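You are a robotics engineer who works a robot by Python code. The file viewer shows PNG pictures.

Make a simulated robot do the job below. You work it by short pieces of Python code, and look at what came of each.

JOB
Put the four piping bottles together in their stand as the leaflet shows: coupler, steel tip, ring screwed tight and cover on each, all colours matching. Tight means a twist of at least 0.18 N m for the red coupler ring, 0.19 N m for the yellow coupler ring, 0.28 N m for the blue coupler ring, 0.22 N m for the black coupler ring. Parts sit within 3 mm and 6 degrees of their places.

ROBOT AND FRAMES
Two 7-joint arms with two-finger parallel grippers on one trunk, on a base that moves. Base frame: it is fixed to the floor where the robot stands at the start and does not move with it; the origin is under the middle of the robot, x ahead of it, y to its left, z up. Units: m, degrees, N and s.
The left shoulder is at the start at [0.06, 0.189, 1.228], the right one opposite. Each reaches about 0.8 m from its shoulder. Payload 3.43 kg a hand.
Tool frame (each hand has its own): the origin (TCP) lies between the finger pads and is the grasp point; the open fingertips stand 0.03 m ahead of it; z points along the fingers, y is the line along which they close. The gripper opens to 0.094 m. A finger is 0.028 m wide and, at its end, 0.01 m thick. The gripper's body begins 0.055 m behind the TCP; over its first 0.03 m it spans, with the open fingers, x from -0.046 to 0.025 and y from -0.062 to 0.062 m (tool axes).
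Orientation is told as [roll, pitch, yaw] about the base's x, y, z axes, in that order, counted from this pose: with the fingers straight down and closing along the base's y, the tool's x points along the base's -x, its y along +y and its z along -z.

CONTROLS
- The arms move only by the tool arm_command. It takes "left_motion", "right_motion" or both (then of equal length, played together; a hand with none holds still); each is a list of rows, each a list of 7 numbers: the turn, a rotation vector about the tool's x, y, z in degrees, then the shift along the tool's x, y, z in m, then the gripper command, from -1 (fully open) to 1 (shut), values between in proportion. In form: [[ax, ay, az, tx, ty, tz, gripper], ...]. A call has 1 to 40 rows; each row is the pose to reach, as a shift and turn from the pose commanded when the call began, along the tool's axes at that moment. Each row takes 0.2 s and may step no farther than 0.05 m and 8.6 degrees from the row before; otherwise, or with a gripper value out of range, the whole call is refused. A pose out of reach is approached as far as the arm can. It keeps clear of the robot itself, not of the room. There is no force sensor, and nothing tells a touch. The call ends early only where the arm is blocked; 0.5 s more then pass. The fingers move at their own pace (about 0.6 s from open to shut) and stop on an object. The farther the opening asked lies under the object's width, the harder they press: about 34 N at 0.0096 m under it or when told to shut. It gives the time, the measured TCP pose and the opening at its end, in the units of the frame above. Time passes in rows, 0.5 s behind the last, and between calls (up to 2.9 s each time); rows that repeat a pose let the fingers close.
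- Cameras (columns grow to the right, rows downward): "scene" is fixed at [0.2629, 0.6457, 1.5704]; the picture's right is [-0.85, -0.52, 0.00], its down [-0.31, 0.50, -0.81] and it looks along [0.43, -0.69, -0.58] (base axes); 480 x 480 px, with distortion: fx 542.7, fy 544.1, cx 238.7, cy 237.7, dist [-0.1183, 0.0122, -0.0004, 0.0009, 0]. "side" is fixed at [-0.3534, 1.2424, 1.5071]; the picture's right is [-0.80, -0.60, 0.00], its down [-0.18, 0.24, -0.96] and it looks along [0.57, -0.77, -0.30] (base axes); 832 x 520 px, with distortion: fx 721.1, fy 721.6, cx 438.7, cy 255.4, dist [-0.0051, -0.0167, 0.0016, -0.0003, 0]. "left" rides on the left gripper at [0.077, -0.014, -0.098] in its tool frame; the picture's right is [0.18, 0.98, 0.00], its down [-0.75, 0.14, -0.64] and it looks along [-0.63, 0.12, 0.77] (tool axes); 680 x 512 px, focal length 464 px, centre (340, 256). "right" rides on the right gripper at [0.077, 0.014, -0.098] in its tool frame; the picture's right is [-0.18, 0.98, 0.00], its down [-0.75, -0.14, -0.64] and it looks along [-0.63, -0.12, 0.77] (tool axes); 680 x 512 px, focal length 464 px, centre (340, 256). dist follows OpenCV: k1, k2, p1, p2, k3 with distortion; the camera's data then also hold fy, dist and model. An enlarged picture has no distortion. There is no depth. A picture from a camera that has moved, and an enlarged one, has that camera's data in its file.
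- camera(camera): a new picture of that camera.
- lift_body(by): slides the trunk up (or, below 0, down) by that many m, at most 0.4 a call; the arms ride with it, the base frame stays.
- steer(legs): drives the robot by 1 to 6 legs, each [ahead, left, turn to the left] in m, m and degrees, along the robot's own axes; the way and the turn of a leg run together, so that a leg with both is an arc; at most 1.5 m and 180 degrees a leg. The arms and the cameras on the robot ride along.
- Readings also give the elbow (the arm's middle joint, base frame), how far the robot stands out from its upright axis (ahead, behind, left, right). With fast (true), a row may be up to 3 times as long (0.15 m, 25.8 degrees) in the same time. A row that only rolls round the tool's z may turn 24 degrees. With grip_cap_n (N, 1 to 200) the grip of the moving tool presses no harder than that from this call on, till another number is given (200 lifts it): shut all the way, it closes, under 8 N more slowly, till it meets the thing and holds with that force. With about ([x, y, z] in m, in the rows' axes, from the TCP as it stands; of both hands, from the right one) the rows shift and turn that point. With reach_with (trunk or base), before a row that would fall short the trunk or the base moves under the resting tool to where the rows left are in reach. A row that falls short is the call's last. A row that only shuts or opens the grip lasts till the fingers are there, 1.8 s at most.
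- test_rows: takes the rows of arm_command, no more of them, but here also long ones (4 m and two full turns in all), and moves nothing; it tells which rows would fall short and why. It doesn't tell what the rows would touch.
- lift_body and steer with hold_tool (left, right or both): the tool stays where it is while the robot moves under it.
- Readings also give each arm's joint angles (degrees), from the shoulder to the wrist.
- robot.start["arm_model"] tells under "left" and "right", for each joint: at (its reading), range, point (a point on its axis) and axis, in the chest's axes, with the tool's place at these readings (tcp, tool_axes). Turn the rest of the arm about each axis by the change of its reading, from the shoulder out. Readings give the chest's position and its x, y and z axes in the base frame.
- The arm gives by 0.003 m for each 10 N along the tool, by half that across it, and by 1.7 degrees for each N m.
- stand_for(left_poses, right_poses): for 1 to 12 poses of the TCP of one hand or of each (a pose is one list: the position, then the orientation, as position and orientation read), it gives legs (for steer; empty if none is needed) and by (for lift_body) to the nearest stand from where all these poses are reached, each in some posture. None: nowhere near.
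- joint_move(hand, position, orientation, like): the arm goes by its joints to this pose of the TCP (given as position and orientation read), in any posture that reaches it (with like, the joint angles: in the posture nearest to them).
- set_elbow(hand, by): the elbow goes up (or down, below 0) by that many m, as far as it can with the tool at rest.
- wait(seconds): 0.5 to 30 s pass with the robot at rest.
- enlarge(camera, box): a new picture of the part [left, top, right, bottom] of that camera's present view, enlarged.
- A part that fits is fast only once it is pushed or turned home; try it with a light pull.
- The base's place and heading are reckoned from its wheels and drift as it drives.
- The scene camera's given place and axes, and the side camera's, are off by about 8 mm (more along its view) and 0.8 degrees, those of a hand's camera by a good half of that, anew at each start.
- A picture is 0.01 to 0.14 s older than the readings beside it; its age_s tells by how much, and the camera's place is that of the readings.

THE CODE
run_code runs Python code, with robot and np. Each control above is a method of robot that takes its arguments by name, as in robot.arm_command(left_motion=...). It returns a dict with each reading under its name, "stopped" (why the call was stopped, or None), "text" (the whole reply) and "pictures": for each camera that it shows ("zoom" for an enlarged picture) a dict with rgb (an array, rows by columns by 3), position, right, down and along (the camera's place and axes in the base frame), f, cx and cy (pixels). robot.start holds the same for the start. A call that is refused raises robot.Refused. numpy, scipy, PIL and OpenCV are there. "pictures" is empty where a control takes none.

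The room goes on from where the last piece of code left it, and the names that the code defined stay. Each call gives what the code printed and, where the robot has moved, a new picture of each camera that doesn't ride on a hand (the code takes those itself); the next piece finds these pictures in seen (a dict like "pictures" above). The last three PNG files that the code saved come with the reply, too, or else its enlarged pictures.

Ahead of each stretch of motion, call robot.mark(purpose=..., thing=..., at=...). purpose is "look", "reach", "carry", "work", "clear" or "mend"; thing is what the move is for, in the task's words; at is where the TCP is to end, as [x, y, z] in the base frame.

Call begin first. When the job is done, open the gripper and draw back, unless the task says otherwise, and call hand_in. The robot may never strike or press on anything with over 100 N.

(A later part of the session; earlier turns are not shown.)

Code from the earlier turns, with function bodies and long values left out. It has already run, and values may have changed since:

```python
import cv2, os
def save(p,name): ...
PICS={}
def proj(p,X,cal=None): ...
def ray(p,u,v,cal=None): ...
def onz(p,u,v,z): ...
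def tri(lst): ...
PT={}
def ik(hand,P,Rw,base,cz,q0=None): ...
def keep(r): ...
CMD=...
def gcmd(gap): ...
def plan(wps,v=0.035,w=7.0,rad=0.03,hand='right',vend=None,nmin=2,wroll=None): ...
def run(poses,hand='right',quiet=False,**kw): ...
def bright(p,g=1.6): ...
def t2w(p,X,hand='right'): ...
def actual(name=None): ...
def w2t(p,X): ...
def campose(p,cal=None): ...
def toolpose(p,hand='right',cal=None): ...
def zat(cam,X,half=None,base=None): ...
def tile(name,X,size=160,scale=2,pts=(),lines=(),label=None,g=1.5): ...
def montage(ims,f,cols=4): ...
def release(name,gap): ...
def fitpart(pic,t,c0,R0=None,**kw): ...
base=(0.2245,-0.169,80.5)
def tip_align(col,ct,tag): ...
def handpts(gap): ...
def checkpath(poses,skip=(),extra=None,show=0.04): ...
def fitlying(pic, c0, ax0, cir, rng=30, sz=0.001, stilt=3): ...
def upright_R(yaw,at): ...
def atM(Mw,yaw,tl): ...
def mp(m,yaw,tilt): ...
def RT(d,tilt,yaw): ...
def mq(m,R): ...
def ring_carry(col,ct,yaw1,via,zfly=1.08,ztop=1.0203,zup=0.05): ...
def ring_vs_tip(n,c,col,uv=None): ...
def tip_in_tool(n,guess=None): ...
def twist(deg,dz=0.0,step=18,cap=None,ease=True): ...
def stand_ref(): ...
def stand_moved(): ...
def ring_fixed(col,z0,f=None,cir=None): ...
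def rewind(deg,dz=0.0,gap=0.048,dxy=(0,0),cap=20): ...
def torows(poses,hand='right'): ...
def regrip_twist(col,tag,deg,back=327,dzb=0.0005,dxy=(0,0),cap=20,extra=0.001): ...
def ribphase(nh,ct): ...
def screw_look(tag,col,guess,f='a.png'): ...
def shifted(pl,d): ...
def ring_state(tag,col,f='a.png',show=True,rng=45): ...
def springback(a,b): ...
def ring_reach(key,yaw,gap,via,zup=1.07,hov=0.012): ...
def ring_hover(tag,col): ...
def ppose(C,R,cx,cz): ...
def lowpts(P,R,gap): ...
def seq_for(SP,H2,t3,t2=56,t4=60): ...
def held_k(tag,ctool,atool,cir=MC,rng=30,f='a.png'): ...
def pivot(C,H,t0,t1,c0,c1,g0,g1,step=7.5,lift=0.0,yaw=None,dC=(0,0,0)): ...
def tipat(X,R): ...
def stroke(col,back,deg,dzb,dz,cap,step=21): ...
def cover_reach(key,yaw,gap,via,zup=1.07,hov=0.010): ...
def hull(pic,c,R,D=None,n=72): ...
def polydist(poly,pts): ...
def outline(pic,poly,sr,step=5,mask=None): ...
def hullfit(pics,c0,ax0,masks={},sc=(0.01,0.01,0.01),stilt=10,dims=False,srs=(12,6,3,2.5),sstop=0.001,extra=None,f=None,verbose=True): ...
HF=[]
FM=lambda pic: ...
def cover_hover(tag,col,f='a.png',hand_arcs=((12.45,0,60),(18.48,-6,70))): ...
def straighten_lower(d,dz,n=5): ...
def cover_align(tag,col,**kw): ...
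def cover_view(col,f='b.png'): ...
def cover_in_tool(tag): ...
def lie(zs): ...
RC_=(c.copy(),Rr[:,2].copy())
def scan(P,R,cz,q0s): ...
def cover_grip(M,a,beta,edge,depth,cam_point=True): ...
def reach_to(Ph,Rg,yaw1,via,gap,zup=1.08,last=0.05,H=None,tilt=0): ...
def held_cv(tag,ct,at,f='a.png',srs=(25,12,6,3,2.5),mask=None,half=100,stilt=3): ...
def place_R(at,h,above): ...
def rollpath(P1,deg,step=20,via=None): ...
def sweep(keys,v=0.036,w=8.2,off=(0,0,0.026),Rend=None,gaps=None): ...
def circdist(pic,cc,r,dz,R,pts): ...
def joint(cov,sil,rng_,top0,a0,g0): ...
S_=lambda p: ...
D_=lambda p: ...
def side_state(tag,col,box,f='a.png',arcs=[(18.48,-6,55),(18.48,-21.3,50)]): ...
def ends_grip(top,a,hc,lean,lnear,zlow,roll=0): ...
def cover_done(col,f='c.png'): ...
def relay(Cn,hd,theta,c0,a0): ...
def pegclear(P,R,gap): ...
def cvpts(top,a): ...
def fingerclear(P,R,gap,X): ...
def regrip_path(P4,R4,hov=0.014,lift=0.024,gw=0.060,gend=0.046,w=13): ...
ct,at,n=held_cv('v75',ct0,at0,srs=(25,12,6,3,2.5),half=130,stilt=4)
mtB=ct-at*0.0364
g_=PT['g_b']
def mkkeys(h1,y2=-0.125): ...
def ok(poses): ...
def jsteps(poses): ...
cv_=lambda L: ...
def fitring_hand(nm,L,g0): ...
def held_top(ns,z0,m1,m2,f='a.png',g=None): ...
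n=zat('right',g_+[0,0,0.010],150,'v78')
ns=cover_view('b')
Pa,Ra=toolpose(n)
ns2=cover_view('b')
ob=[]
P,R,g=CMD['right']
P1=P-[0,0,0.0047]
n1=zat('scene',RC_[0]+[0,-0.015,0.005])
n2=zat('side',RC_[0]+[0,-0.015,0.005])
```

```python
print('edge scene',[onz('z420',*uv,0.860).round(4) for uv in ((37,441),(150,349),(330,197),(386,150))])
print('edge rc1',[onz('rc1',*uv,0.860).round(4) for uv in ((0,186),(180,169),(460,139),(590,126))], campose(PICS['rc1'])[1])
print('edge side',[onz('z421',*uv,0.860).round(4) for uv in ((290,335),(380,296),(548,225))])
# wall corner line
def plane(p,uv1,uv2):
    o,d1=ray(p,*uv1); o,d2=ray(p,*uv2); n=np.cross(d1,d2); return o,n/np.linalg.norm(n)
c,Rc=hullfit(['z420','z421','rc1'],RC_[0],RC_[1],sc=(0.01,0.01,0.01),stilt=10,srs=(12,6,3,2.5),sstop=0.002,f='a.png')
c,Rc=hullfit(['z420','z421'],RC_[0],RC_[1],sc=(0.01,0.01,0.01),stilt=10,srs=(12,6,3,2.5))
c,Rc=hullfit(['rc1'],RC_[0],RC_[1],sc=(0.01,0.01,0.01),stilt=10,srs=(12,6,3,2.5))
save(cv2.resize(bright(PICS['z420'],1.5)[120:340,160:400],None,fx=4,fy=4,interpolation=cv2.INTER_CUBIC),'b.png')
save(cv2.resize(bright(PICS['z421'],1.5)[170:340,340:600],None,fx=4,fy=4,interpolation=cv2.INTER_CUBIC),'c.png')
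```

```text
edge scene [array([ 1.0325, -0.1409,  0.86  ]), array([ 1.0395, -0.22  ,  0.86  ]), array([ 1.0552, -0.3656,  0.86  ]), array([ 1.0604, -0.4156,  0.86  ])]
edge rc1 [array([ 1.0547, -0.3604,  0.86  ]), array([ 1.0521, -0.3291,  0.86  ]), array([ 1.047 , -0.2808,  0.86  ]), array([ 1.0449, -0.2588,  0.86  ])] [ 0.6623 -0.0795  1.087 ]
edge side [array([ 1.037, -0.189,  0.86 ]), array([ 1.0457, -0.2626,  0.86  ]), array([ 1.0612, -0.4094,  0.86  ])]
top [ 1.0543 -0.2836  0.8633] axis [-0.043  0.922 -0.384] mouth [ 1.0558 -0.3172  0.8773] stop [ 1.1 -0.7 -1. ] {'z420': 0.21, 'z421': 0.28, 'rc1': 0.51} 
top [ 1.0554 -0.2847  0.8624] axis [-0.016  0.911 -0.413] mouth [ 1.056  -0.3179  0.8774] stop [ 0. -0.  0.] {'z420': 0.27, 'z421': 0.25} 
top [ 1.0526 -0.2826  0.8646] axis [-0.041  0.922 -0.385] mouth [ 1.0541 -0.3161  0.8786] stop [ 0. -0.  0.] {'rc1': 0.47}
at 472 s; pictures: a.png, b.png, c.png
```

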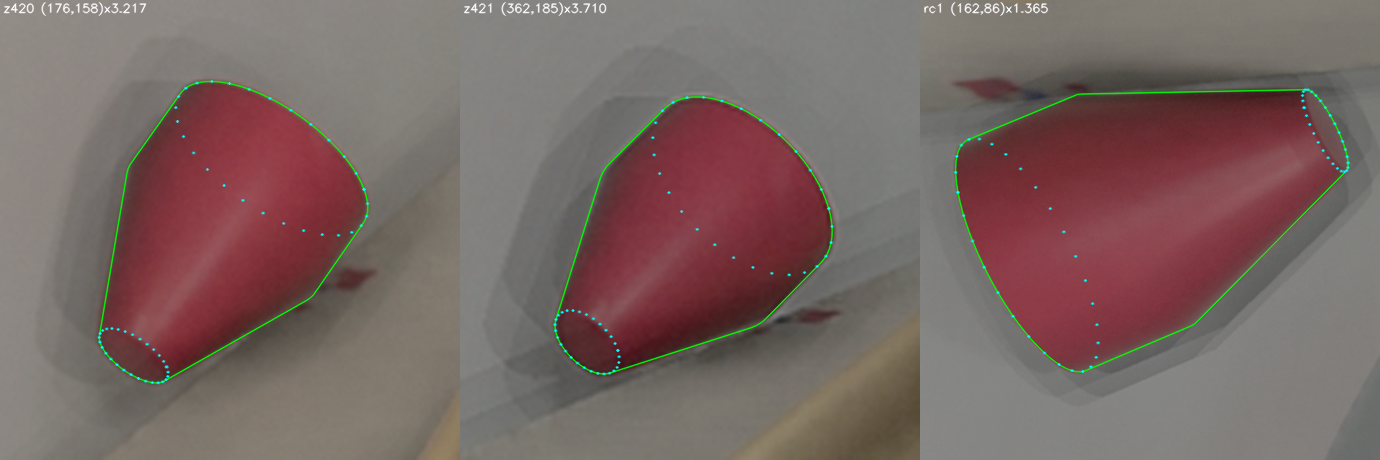

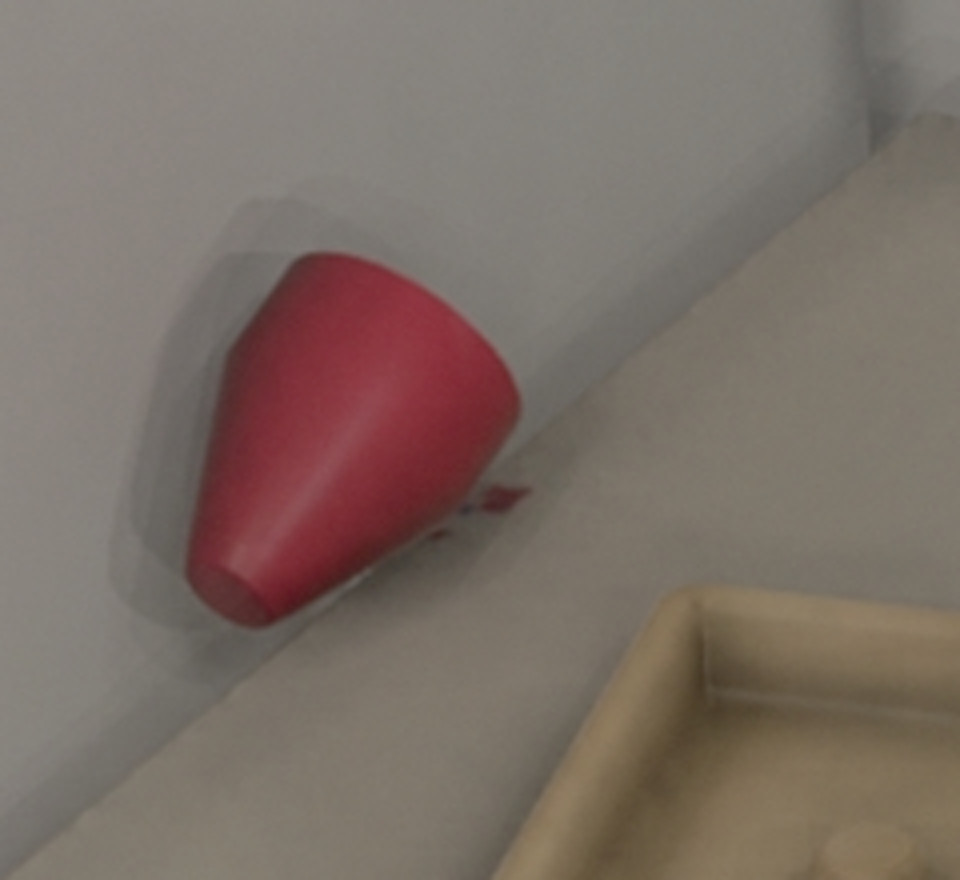

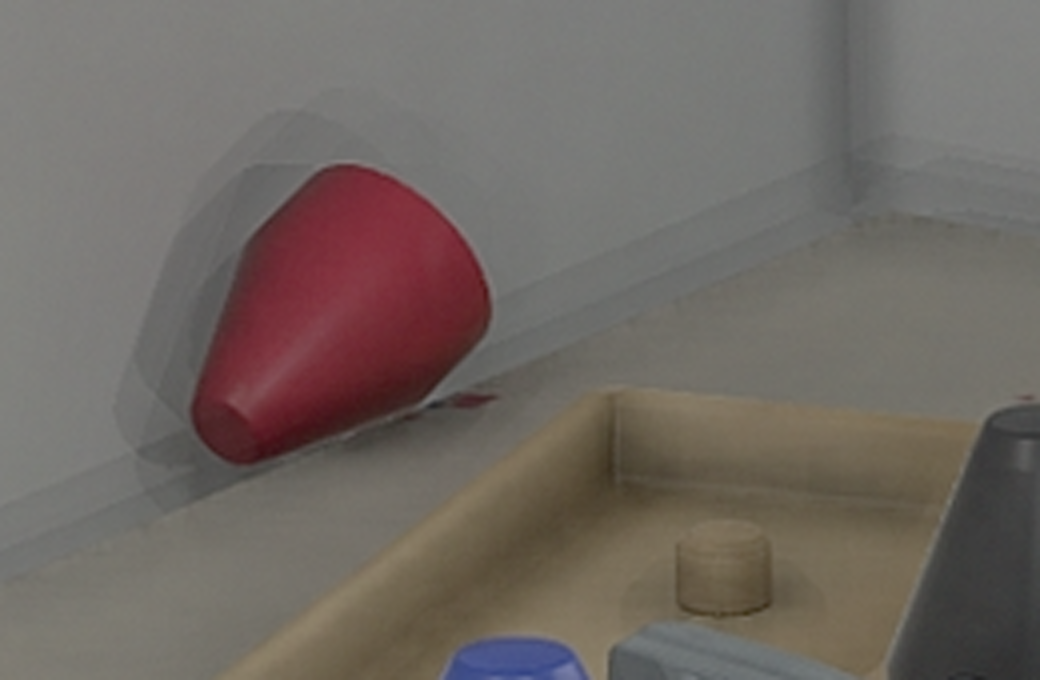

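```python
RC2=(np.array([1.0543,-0.2836,0.8636]),np.array([-0.043,0.922,-0.384])); WH=95.7
wn=np.array([np.cos(np.radians(WH-90)),np.sin(np.radians(WH-90)),0])   # into the wall
def wall_grip(top,a,lam,cw=0.001,ct_=0.001,zt=0.860,above=False,hc=WH):
    X=cvpts(top,a); wall=(X@wn).max(); R=RT(hc-90,lam,hc-90+(180 if above else 0)); y=R[:,1]; w=X@y; mid=(w.max()+w.min())/2
    Q=np.array([(x,s*t,0.0315) for x in (-.014,.014) for s in (1,-1) for t in (0.0208,0.033)])@R.T
    P=np.linalg.solve(np.array([wn,[0,0,1],y]),[wall-cw-(Q@wn).max(),zt+ct_-Q[:,2].min(),mid])
    print('lam',lam,'P',P.round(4),'width',round(np.ptp(w)*1000,1),'contacts',((X[[w.argmax(),w.argmin()]]-P)@R*1000).round(1).tolist(),'top',((top-P)@R*1000).round(1))
    B=handpts(0.049)[0][handpts(0.049)[1]:]@R.T+P; print('   body to wall',round((wall-(B@wn).max())*1000,1),'body low',B[:,2].min().round(4))
    return P,R,wall
for lam in (21,23,26,30):
    P,R,wall=wall_grip(*RC2,lam)
    for cz in (1.289,1.26,1.22):
        q,e=ik('right',P,R,base,cz,np.array([95,80,15,25,0,40,-20.])); print('     ',cz,q.round(0),round(e,1))
for lam in (52,56):
    P,R,wall=wall_grip(*RC2,lam,above=True); q,e=ik('right',P,R,base,1.289,np.array([95,60,25,60,0,-20,160.])); print('     ',q.round(0),round(e,1))
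```

```text
lam 21 P [ 1.0447 -0.3033  0.8954] width 41.5 contacts [[-0.3, 20.7, 29.0], [1.3, -20.7, 33.4]] top [ 0.7 18.7 33.8]
   body to wall 2.1 body low 0.9378
      1.289 [ 97. 110. -12.  20.  12.  41. -30.] 12.7
      1.26 [ 97. 107. -12.  20.  11.  45. -29.] 5.9
      1.22 [ 97.  95.  -1.  19.  11.  48. -28.] 0.0
lam 23 P [ 1.0439 -0.3034  0.8955] width 41.5 contacts [[-0.0, 20.7, 29.3], [1.7, -20.7, 33.7]] top [ 1.1 18.7 34.2]
   body to wall 5.3 body low 0.9363
      1.289 [ 98. 110. -12.  20.  13.  40. -31.] 8.6
      1.26 [ 98. 107. -12.  20.  12.  44. -30.] 1.7
      1.22 [ 98.  88.   9.  20.  13.  43. -31.] 0.0
lam 26 P [ 1.0427 -0.3035  0.8954] width 41.5 contacts [[0.4, 20.7, 29.8], [2.4, -20.7, 34.1]] top [ 1.8 18.7 34.6]
   body to wall 10.2 body low 0.9326
      1.289 [ 98. 111. -12.  20.  16.  38. -34.] 2.8
      1.26 [ 98.  95.   7.  17.  16.  38. -34.] 0.0
      1.22 [ 98.  81.  18.  21.  17.  37. -35.] 0.0
lam 30 P [ 1.0412 -0.3037  0.8953] width 41.5 contacts [[1.1, 20.7, 30.3], [3.4, -20.7, 34.5]] top [ 2.8 18.7 34.9]
   body to wall 16.5 body low 0.9239
      1.289 [ 99.  99.   9.  13.  22.  33. -40.] 0.0
      1.26 [ 99.  87.  19.  17.  23.  31. -41.] 0.0
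      1.22 [ 99.  76.  26.  21.  23.  31. -41.] 0.0
lam 52 P [ 1.0357 -0.3042  0.8914] width 41.5 contacts [[-9.6, 20.7, 32.7], [-6.0, -20.7, 29.7]] top [ -9.3 -18.7  33.3]
   body to wall 45.5 body low 0.889
      [ 96.  98. -12.  68. -11. -26. 172.] 39.7
lam 56 P [ 1.0352 -0.3043  0.8902] width 41.5 contacts [[-10.6, 20.7, 31.7], [-6.7, -20.7, 28.9]] top [-10.3 -18.7  32.4]
   body to wall 54.8 body low 0.8828
      [ 97. 100. -12.  68. -12. -32. 172.] 40.6
at 472 s; pictures: none, as the robot has not moved
```

```python
PR,RRd,wall=wall_grip(*RC2,23)
Ph=PR-RRd[:,2]*0.045+[0,0,0.07]; mh=Ph+RRd[:,2]*0.026; print(Ph,mh)
P,R,g=CMD['right']; m0=P+R[:,2]*0.026; print(m0)
def keys2(h1,l1=40):
    return [[0,0,0,8,96,8],[m0[0]-0.002,m0[1],1.050,8,95,8],[0.68,0.06,1.078,6,85,6],[0.775,-0.05,1.07,2,58,5],[0.90,-0.19,1.03,h1,l1,6],[mh[0],mh[1],mh[2],WH-90,23,WH-90]]
for h1 in (-20,-14,-8,-2,4):
    poses=sweep(keys2(h1),Rend=RRd,gaps=[None,None,0.05,0.05,0.05,0.05]); print(h1,len(poses),ok(poses),jsteps(poses)[8:])
checkpath(poses)
for col in 'r':
  for h in (8,16):
    R=RT(h,96,h); Pp=PT['g_'+col]-R@mtB
    for cz in (1.289,1.22): print(h,cz,ik('right',Pp,R,base,cz,np.array([-14, 69, 55, 35, 77, -92, -21.])))
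```

```text
lam 23 P [ 1.0439 -0.3034  0.8955] width 41.5 contacts [[-0.0, 20.7, 29.3], [1.7, -20.7, 33.7]] top [ 1.1 18.7 34.2]
   body to wall 5.3 body low 0.9363
[ 1.0264 -0.3051  1.0069] [ 1.0365 -0.3041  0.983 ]
[0.6261 0.1392 1.0088]
-20 21 ok [(25, -70), (19, -62), (19, -53), (22, -46), (26, -39), (28, -32), (29, -24), (28, -15), (27, -5), (22, 4), (19, 17), (17, 28), (16, 32)]
-14 21 ok [(25, -70), (19, -62), (16, -54), (16, -46), (17, -39), (18, -31), (16, -23), (12, -14), (-5, -5), (31, 7), (21, 18), (17, 29), (16, 33)]
-8 21 right hand would fall short: row 18 (row 18: the arm can't take that pose from this postur [(26, -70), (18, -62), (14, -54), (11, -46), (9, -39), (7, -31), (3, -23), (-5, -14), (-29, -7), (-115, -6), (-153, -17), (-161, -27), (-163, -32)]
-2 21 ok [(26, -70), (17, -62), (10, -54), (5, -47), (1, -39), (-3, -31), (-9, -23), (-21, -15), (-46, -9), (-113, -8), (-150, -18), (-160, -28), (-163, -32)]
4 21 ok [(26, -70), (16, -62), (7, -54), (0, -47), (-6, -39), (-14, -32), (-22, -24), (-36, -17), (-61, -11), (-113, -11), (-148, -19), (-160, -28), (-163, -32)]
clear mm {'table': (28, 0), 'backwall': (11, 20), 'y': (32, 0), 'b': (2, 0), 'k': (24, 2)} rows 21
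8 1.289 (array([-14.7656,  74.8118,  47.8616,  30.4989,  84.8587, -94.0807, -26.9233]), np.float64(1.1131847065421095e-05))
8 1.22 (array([-14.76  ,  56.7921,  55.5726,  40.3573,  84.8219, -94.0377, -27.3726]), np.float64(7.396963998548806e-06))
16 1.289 (array([-14.2075,  68.4748,  55.3098,  35.2428,  77.3362, -91.5514, -20.605 ]), np.float64(6.283079333195306e-07))
16 1.22 (array([-14.2016,  50.8846,  61.1653,  46.2252,  77.3119, -91.3842, -21.3388]), np.float64(1.3778670196138262e-05))
at 472 s; pictures: scene, side
```

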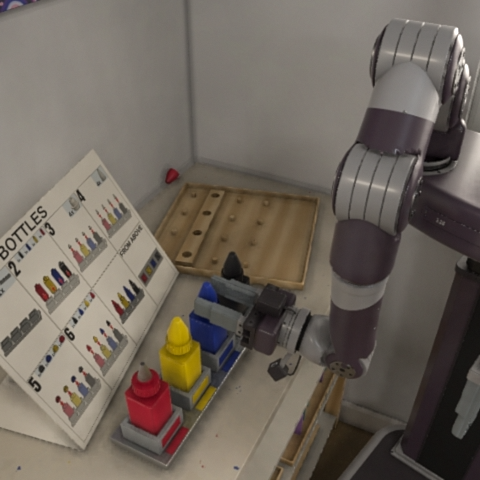

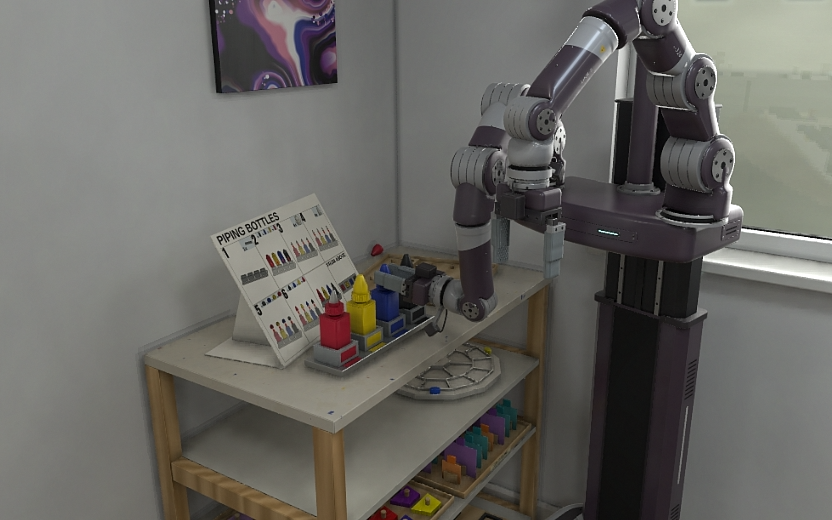

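```python
poses=sweep(keys2(-19),Rend=RRd,gaps=[None,None,0.05,0.05,0.05,0.05]); print(ok(poses))
Xs=cvpts(np.array([0.6249,0.1405,1.0275]),np.array([0,0,1.]))
pp=[CMD['right']]+poses[:6]; print([fingerclear((a[0]+b[0])/2,b[1],0.044,Xs) for a,b in zip(pp,pp[1:])],[fingerclear(b[0],b[1],0.044,Xs) for b in pp])
assert ok(poses)=='ok' and min(fingerclear((a[0]+b[0])/2,b[1],0.044,Xs) for a,b in zip(pp,pp[1:]))>4
robot.mark(purpose='reach',thing='red cover',at=[float(x) for x in PR])
run(poses)
cover_done('b','c.png')
actual('v80'); save(bright(PICS['v80'],1.4),'a.png'); n=zat('right',RC2[0]-RC2[1]*0.018,100,'v80'); print(n); save(bright(PICS[n],1.4),'b.png')
```

```text
ok
[np.float64(5.4), np.float64(10.0), np.float64(13.7), np.float64(28.1), np.float64(44.9), np.float64(71.0)] [np.float64(5.3), np.float64(5.4), np.float64(15.6), np.float64(23.9), np.float64(35.0), np.float64(57.5), np.float64(84.5)]
t 477.0 cmd [ 1.0264 -0.3051  1.0069] [  0.  -23.    5.7] err mm [-0.5  0.1  0. ] deg [0.17 0.12 0.28] gap 0.0493 q [98.6, 75.4, 1.1, 50.7, 17.2, 32.8, -36.9] cz 1.2884
top [0.6247 0.1402 1.0276] axis [ 0.017 -0.012  1.   ] mouth [0.6241 0.1407 0.9913] stop [-0.  0. -0.] {'z422': 0.28, 'z423': 0.35} 
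z424
at 477 s; pictures: scene, side, c.png, a.png, b.png
```

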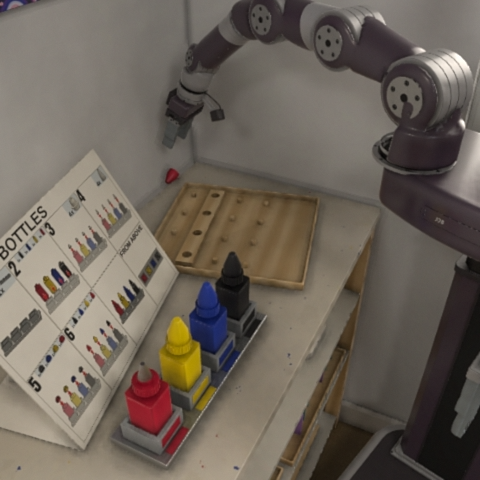

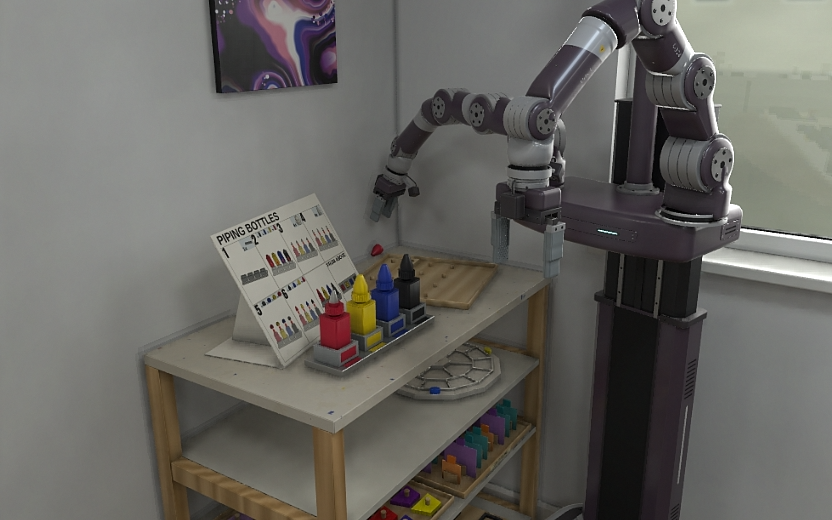

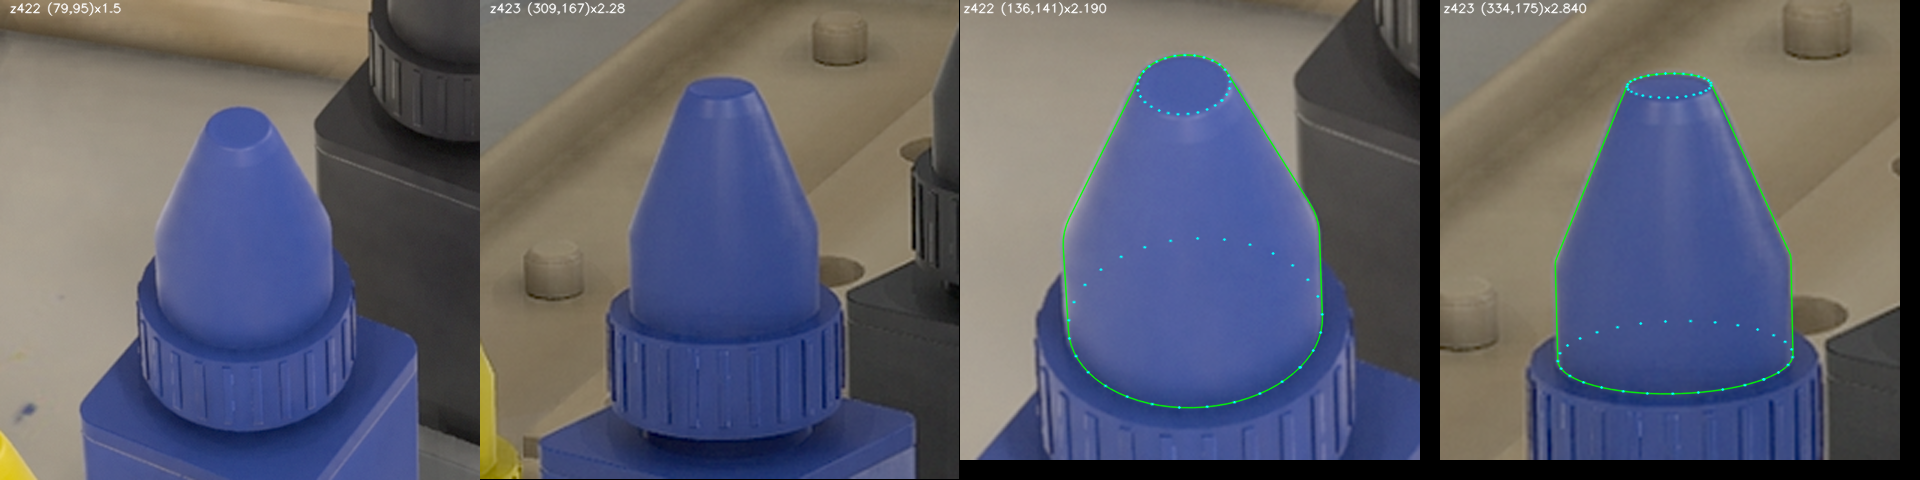

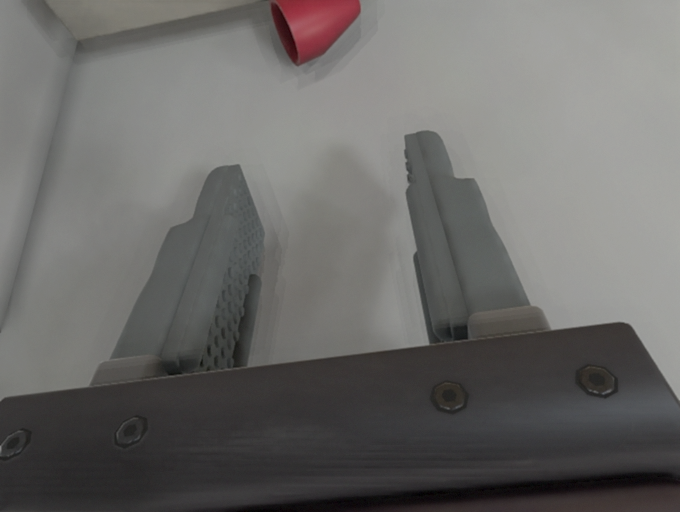

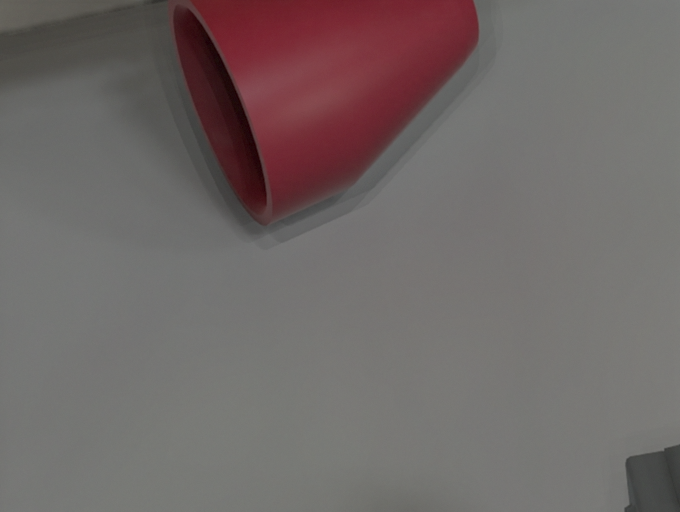

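```python
c,Rc=hullfit(['z424'],RC2[0],RC2[1],sc=(0.004,0.004,0.004),stilt=4,srs=(25,12,6,3,2.5),masks={'z424':lambda u,v:v>6})
print('wall corner',[onz('v80',*uv,0.860).round(4) for uv in ((77,41),(270,0))])
r=keep(robot.lift_body(by=-0.075)); print(r['text'][:900])
```

```text
top [ 1.0561 -0.2835  0.864 ] axis [-0.035  0.926 -0.375] mouth [ 1.0574 -0.3172  0.8776] stop [ 0.  0. -0.] {'z424': 0.28} 
wall corner [array([ 1.0621, -0.4194,  0.86  ]), array([ 1.0526, -0.3227,  0.86  ])]
clock: 478.4
left_position: [0.1783, 0.3002, 1.1081]
left_orientation: [0.2, 0.0, 80.5]
left_finger_gap: 0.0938
left_joint angles: [-9.4, 24.8, 7.6, 101.1, 0.1, 46.5, 9.3]
left_elbow: [0.1075, 0.0928, 1.4749]
right_position: [1.0262, -0.3038, 0.9319]
right_orientation: [0.2, -22.9, 5.9]
right_finger_gap: 0.0493
right_joint angles: [98.5, 74.6, 3.1, 49.3, 17.1, 32.9, -36.7]
right_elbow: [0.7201, -0.2424, 1.2578]
trunk travel left (down, up): [-0.787, 0.203]
robot x, y, heading: [0.2265, -0.1663, 80.4]
stands out: [0.503, 0.255, 0.262, 0.846]
chest position: [0.2252, -0.1689, 1.2154]
chest axes: [[0.1644, 0.9864, -0.0002], [-0.9864, 0.1644, 0.0018], [0.0018, -0.0001, 1.0]]
at 478 s; pictures: scene, side
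```

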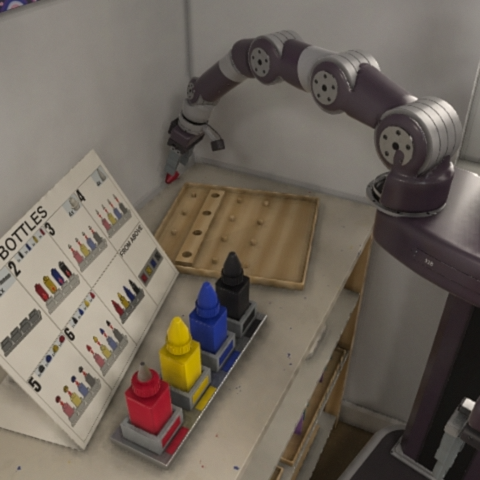

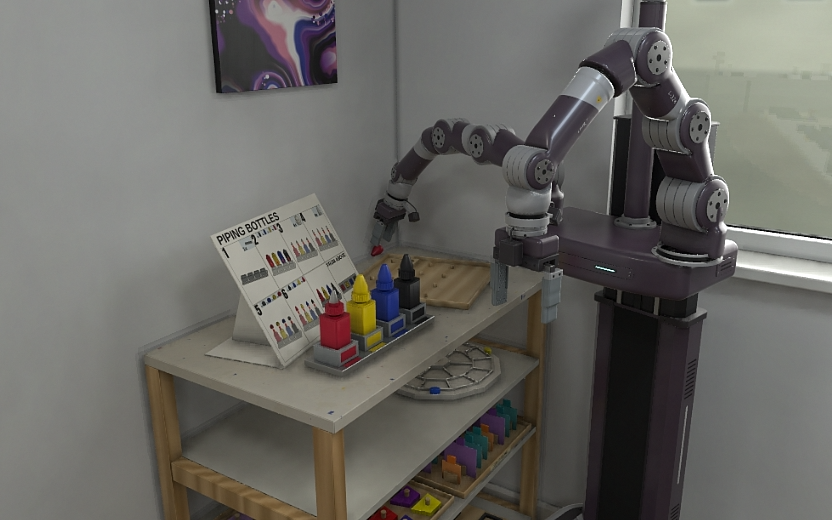

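```python
CMD['right'][0]=CMD['right'][0]-[0,0,0.075]; CMD['left'][0]=CMD['left'][0]-[0,0,0.075] if 'left' in CMD else None
actual('v81'); save(bright(PICS['v81'],1.4),'a.png'); n=zat('right',RC2[0]-RC2[1]*0.018,110,'v81'); print(n); save(bright(PICS[n],1.4),'b.png')
c,Rc=hullfit([n],RC2[0],RC2[1],sc=(0.004,0.004,0.004),stilt=6,srs=(25,12,6,3,2.5),f='c.png'); print(toolpose(n)[0])
```

```text
z425
top [ 1.0544 -0.2837  0.8622] axis [-0.049  0.922 -0.384] mouth [ 1.0562 -0.3173  0.8761] stop [-0.  0.  0.] {'z425': 0.47} 
[ 1.0268 -0.3028  0.9308]
at 478 s; pictures: a.png, b.png, c.png
```

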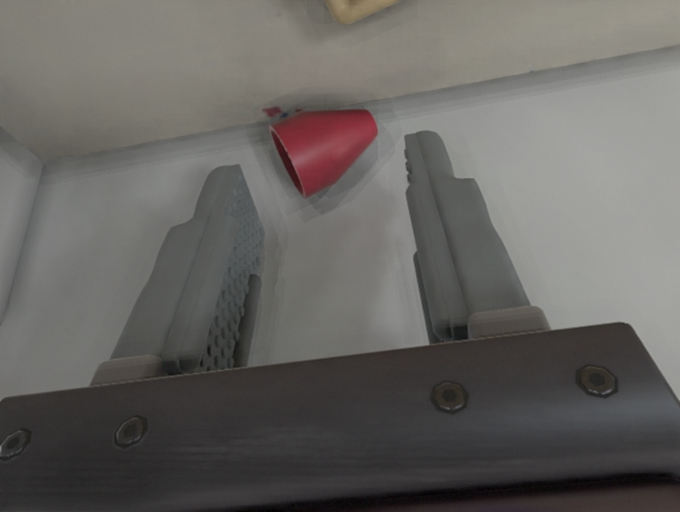

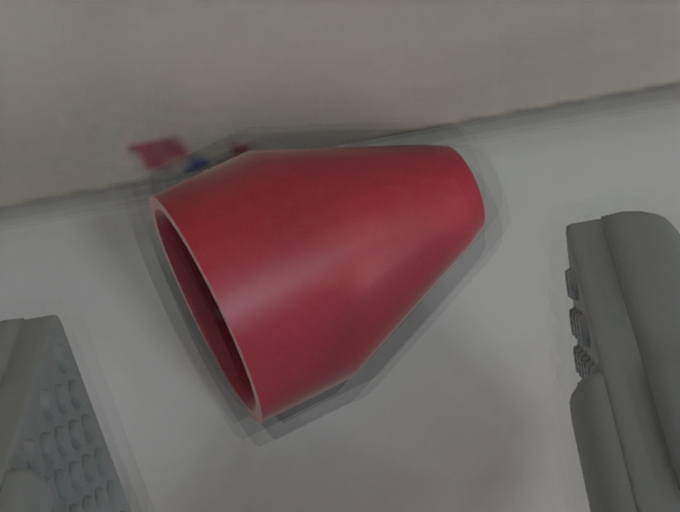

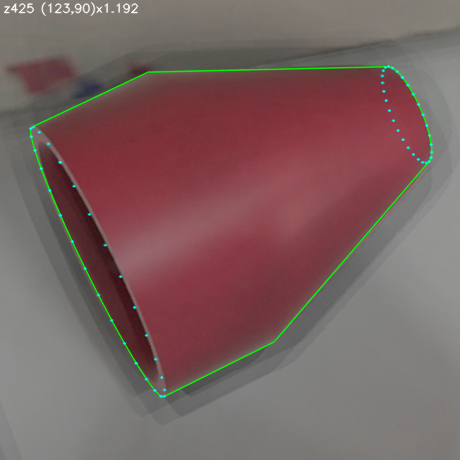

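```python
print('edge',[onz('z425',*uv,0.860).round(4) for uv in ((0,207),(120,186),(500,116),(680,84))])
obs=[('z425',160,153),('rc1',212,150),('z420',160+503/4,120+498/4),('z421',340+473/4,170+400/4)]
print([onz(*o,0.860).round(4) for o in obs]); print(tri(obs),tri(obs[:2]),tri(obs[1:]),tri([obs[0],obs[2]]))
for p in ('z425','z424','rc1','z420','z421'):
    m={'z424':lambda u,v:v>6}
    cc,RR_=hullfit([p],RC2[0],RC2[1],sc=(0.006,0.006,0.006),stilt=6,srs=(12,6,3,2.5),masks=m,verbose=False); print(p,cc.round(4),RR_[:,2].round(3),HF[1] if 0 else '')
print(campose(PICS['z425'])[1],campose(PICS['z424'])[1])
n2=zat('right',np.array([1.047,-0.30,0.860]),57,'v81'); save(bright(PICS[n2],2),'a.png'); print(n2)
```

```text
edge [array([ 1.0515, -0.342 ,  0.86  ]), array([ 1.0501, -0.3265,  0.86  ]), array([ 1.0455, -0.279 ,  0.86  ]), array([ 1.0435, -0.2575,  0.86  ])]
[array([ 1.0454, -0.3205,  0.86  ]), array([ 1.0465, -0.3211,  0.86  ]), array([ 1.0456, -0.3206,  0.86  ]), array([ 1.0445, -0.3198,  0.86  ])]
[ 1.0455 -0.3205  0.86  ] [ 1.0449 -0.3203  0.8608] [ 1.0458 -0.3209  0.8598] [ 1.0455 -0.3205  0.86  ]
z425 [ 1.0545 -0.2837  0.8621] [-0.048  0.922 -0.385] 
z424 [ 1.0561 -0.2835  0.8639] [-0.034  0.926 -0.375] 
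rc1 [ 1.0527 -0.2826  0.8645] [-0.042  0.922 -0.384] 
z420 [ 1.0551 -0.2843  0.8626] [-0.03   0.915 -0.403] 
z421 [ 1.0546 -0.284   0.8629] [-0.022  0.915 -0.402] 
[ 0.917  -0.2964  0.9892] [ 0.9174 -0.2971  1.0656]
z426
at 478 s; pictures: a.png
```

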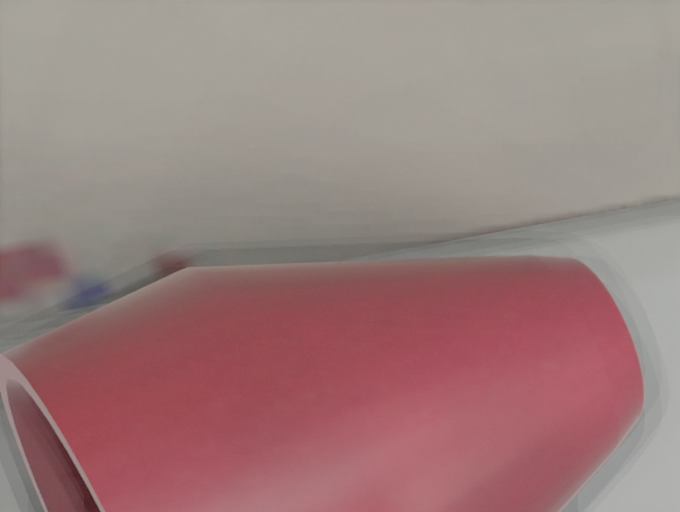

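```python
RC3=(np.array([1.0546,-0.2837,0.8623]),np.array([-0.045,0.922,-0.385]))
PR,RRd,wall=wall_grip(*RC3,22,cw=0.0,ct_=0.0)
Pa,Ra=toolpose('z425'); P,R,g=CMD['right']; off=P-Pa; print(off)
P1=PR-RRd[:,2]*0.005+off-wn*0.001
poses=plan([(P1,RRd,gcmd(0.049))],v=0.012,nmin=4); print(ok(poses),len(poses)); print(ok(plan([(PR+off+RRd[:,2]*0.003,RRd,None)],v=0.012)))
robot.mark(purpose='reach',thing='red cover',at=[float(x) for x in PR])
run(poses)
actual('v82'); n=zat('right',RC3[0]-RC3[1]*0.018,140,'v82'); print(n); save(bright(PICS[n],1.4),'b.png')
c,Rc=hullfit([n],RC3[0],RC3[1],sc=(0.003,0.003,0.003),stilt=4,srs=(25,12,6,3,2.5),f='c.png'); print(toolpose(n)[0])
n2=zat('scene',RC3[0]+[0,-0.015,0.015]); n3=zat('side',RC3[0]+[0,-0.015,0.015]); montage([tile(n2,RC3[0]+[0,-0.015,0.015],240,3),tile(n3,RC3[0]+[0,-0.015,0.015],240,3)],'a.png')
```

```text
lam 22 P [ 1.0456 -0.3033  0.8945] width 41.5 contacts [[1.0, 20.7, 29.1], [2.4, -20.7, 33.5]] top [ 2.  18.7 33.9]
   body to wall 2.7 body low 0.9361
[-0.0004 -0.0024  0.0011]
ok 5
ok
t 479.8 cmd [ 1.0424 -0.306   0.9002] [ -0.  -22.    5.7] err mm [-0.7  2.5  0.2] deg [-0.02  0.2   0.2 ] gap 0.0493 q [97.9, 88.1, -2.9, 35.1, 13.3, 40.0, -32.2] cz 1.2154
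z427
top [ 1.0555 -0.2827  0.862 ] axis [-0.096  0.929 -0.357] mouth [ 1.059  -0.3166  0.875 ] stop [ 0.  0. -0.] {'z427': 0.84} 
[ 1.0423 -0.3032  0.8997]
at 480 s; pictures: scene, side, b.png, c.png, a.png
```

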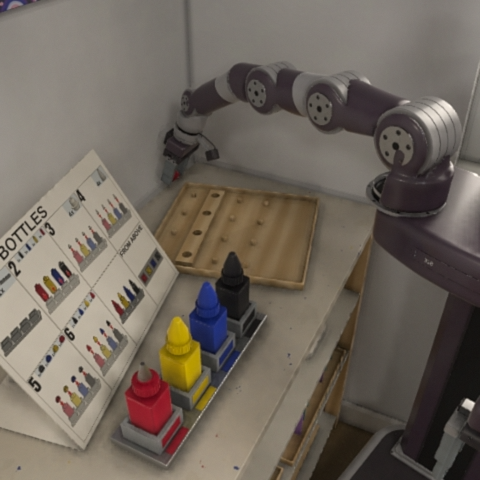

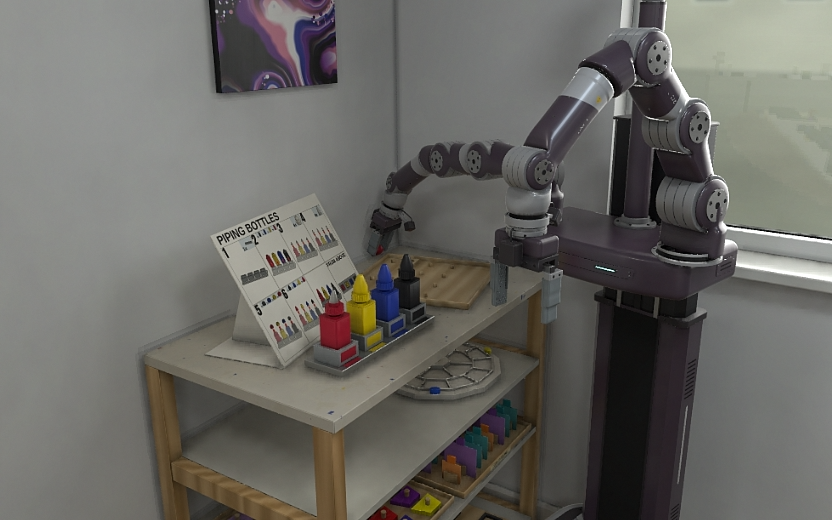

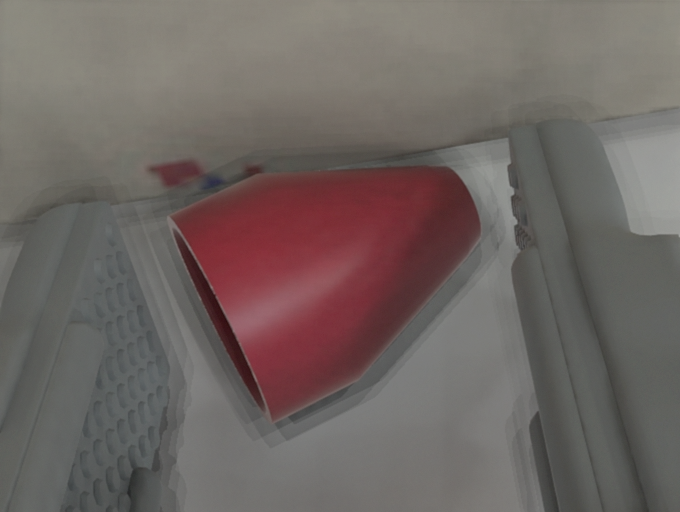

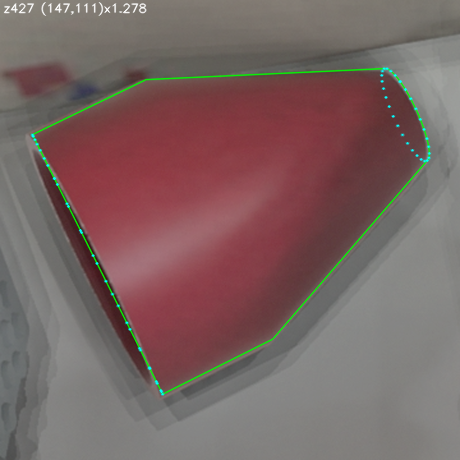

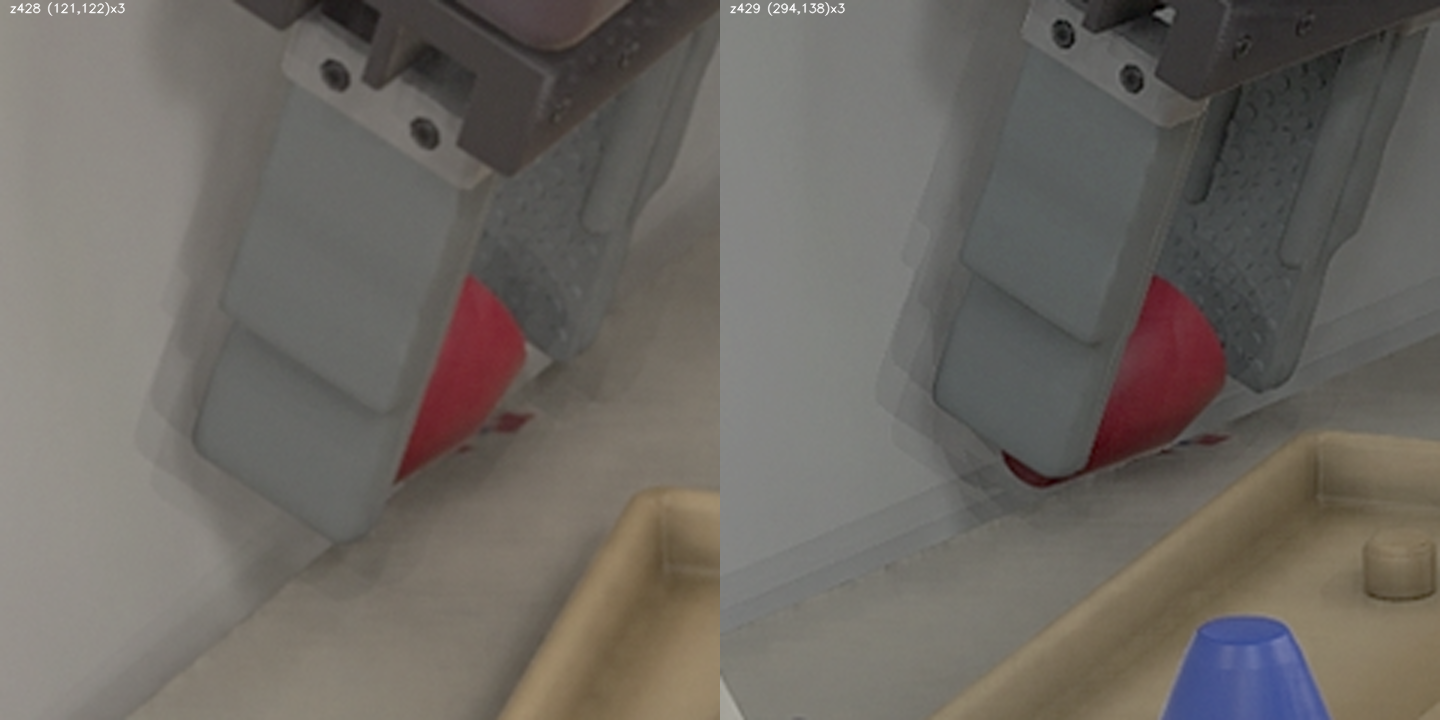

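```python
c,Rc=hullfit(['z427'],RC3[0],RC3[1],sc=(0.003,0.003,0.003),stilt=0.3,srs=(12,6,3,2.5),masks={'z427':lambda u,v:u>190+(v-215)*0.5},f='c.png')
print('stain',onz('z427',177,173,0.860), tri([('z427',177,173),('z425',160,153),('z420',160+503/4,120+498/4)]))
Pa,Ra=toolpose('z427'); P2_,_,wall=wall_grip(c,Rc[:,2],22,cw=0,ct_=0); print('to go',(P2_-Pa)*1000,'along wall normal',(P2_-Pa)@wn*1000,'y',(P2_-Pa)@RRd[:,1]*1000)
Q=np.array([(x,s*t,0.0315) for x in (-.014,.014) for s in (1,-1) for t in (0.0246,0.0346)])@Ra.T+Pa; print(((wall-Q@wn)*1000).round(1),((Q[:,2]-0.86)*1000).round(1))
ims=[tile(nn,RC3[0]+[0,-0.015,0.015],240,3,pts=Q) for nn in ('z428','z429')]; montage(ims,'a.png')
```

```text
top [ 1.0542 -0.2833  0.8634] axis [-0.048  0.921 -0.388] mouth [ 1.056  -0.3168  0.8775] stop [-0.  0.  0.] {'z427': 0.46} 
stain [ 1.0464 -0.3203  0.86  ] [ 1.0454 -0.3203  0.8604]
lam 22 P [ 1.0453 -0.303   0.8945] width 41.5 contacts [[0.7, 20.7, 28.0], [1.9, -20.7, 32.4]] top [ 1.6 18.7 32.9]
   body to wall 2.7 body low 0.9361
to go [ 3.0044  0.2058 -5.2132] along wall normal 3.010017829677948 y -0.093599391383173
[ 3.2  3.3  3.   3.  29.2 29.3 29.  29. ] [15.6 15.6 15.6 15.6  5.2  5.2  5.2  5.2]
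at 480 s; pictures: c.png, a.png
```

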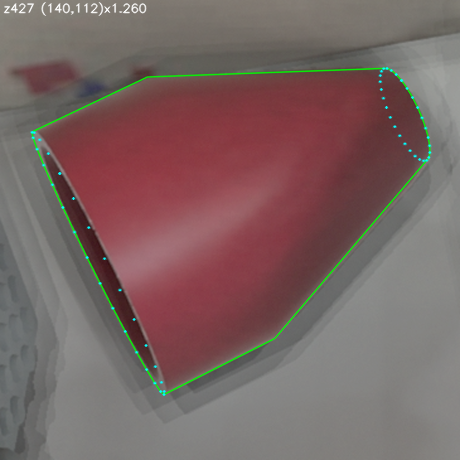

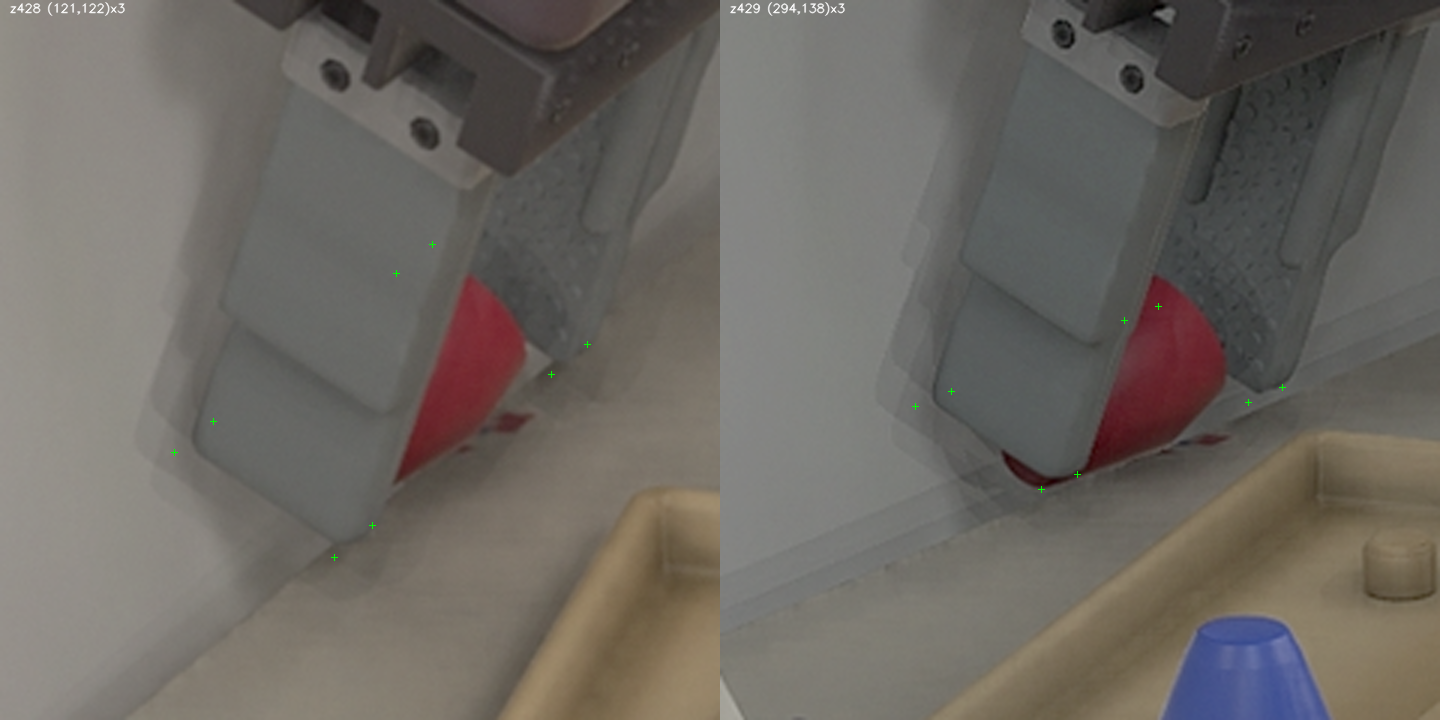

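```python
P,R,g=CMD['right']; P1=P+wn*0.0032+[0,0,-0.0053]
run([(P+(P1-P)*s,R,g) for s in (0.45,0.85,1.0)])
actual('v83'); n=zat('right',RC3[0]-RC3[1]*0.018,140,'v83'); print(n); save(bright(PICS[n],1.4),'b.png')
c,Rc=hullfit([n],RC3[0],RC3[1],sc=(0.003,0.003,0.003),stilt=0.3,srs=(12,6,3,2.5),masks={n:lambda u,v:u>195+(v-215)*0.5},f='c.png'); Pa,Ra=toolpose(n); print(Pa)
X=cvpts(c,Rc[:,2]); Xt=(X-Pa)@Ra*1000; print(Xt[Xt[:,1].argmax()],Xt[Xt[:,1].argmin()],w2t(n,c)*1000)
n2=zat('scene',RC3[0]+[0,-0.015,0.015]); n3=zat('side',RC3[0]+[0,-0.015,0.015]); montage([tile(n2,RC3[0]+[0,-0.015,0.015],240,3),tile(n3,RC3[0]+[0,-0.015,0.015],240,3)],'a.png')
```

```text
t 480.7 cmd [ 1.0455 -0.3057  0.8949] [ -0.  -22.    5.7] err mm [-0.5  1.9 -1.7] deg [-0.1   0.09  0.26] gap 0.0493 q [97.8, 91.6, -4.5, 31.5, 12.8, 41.8, -31.4] cz 1.2154
z430
top [ 1.0549 -0.2828  0.8634] axis [-0.048  0.921 -0.388] mouth [ 1.0566 -0.3163  0.8775] stop [0. 0. 0.] {'z430': 0.43} 
[ 1.046  -0.3024  0.8939]
[ 0.3308 20.6523 27.542 ] [  1.821  -20.8132  31.8847] [ 1.3274 18.5693 32.368 ]
at 481 s; pictures: scene, side, b.png, c.png, a.png
```

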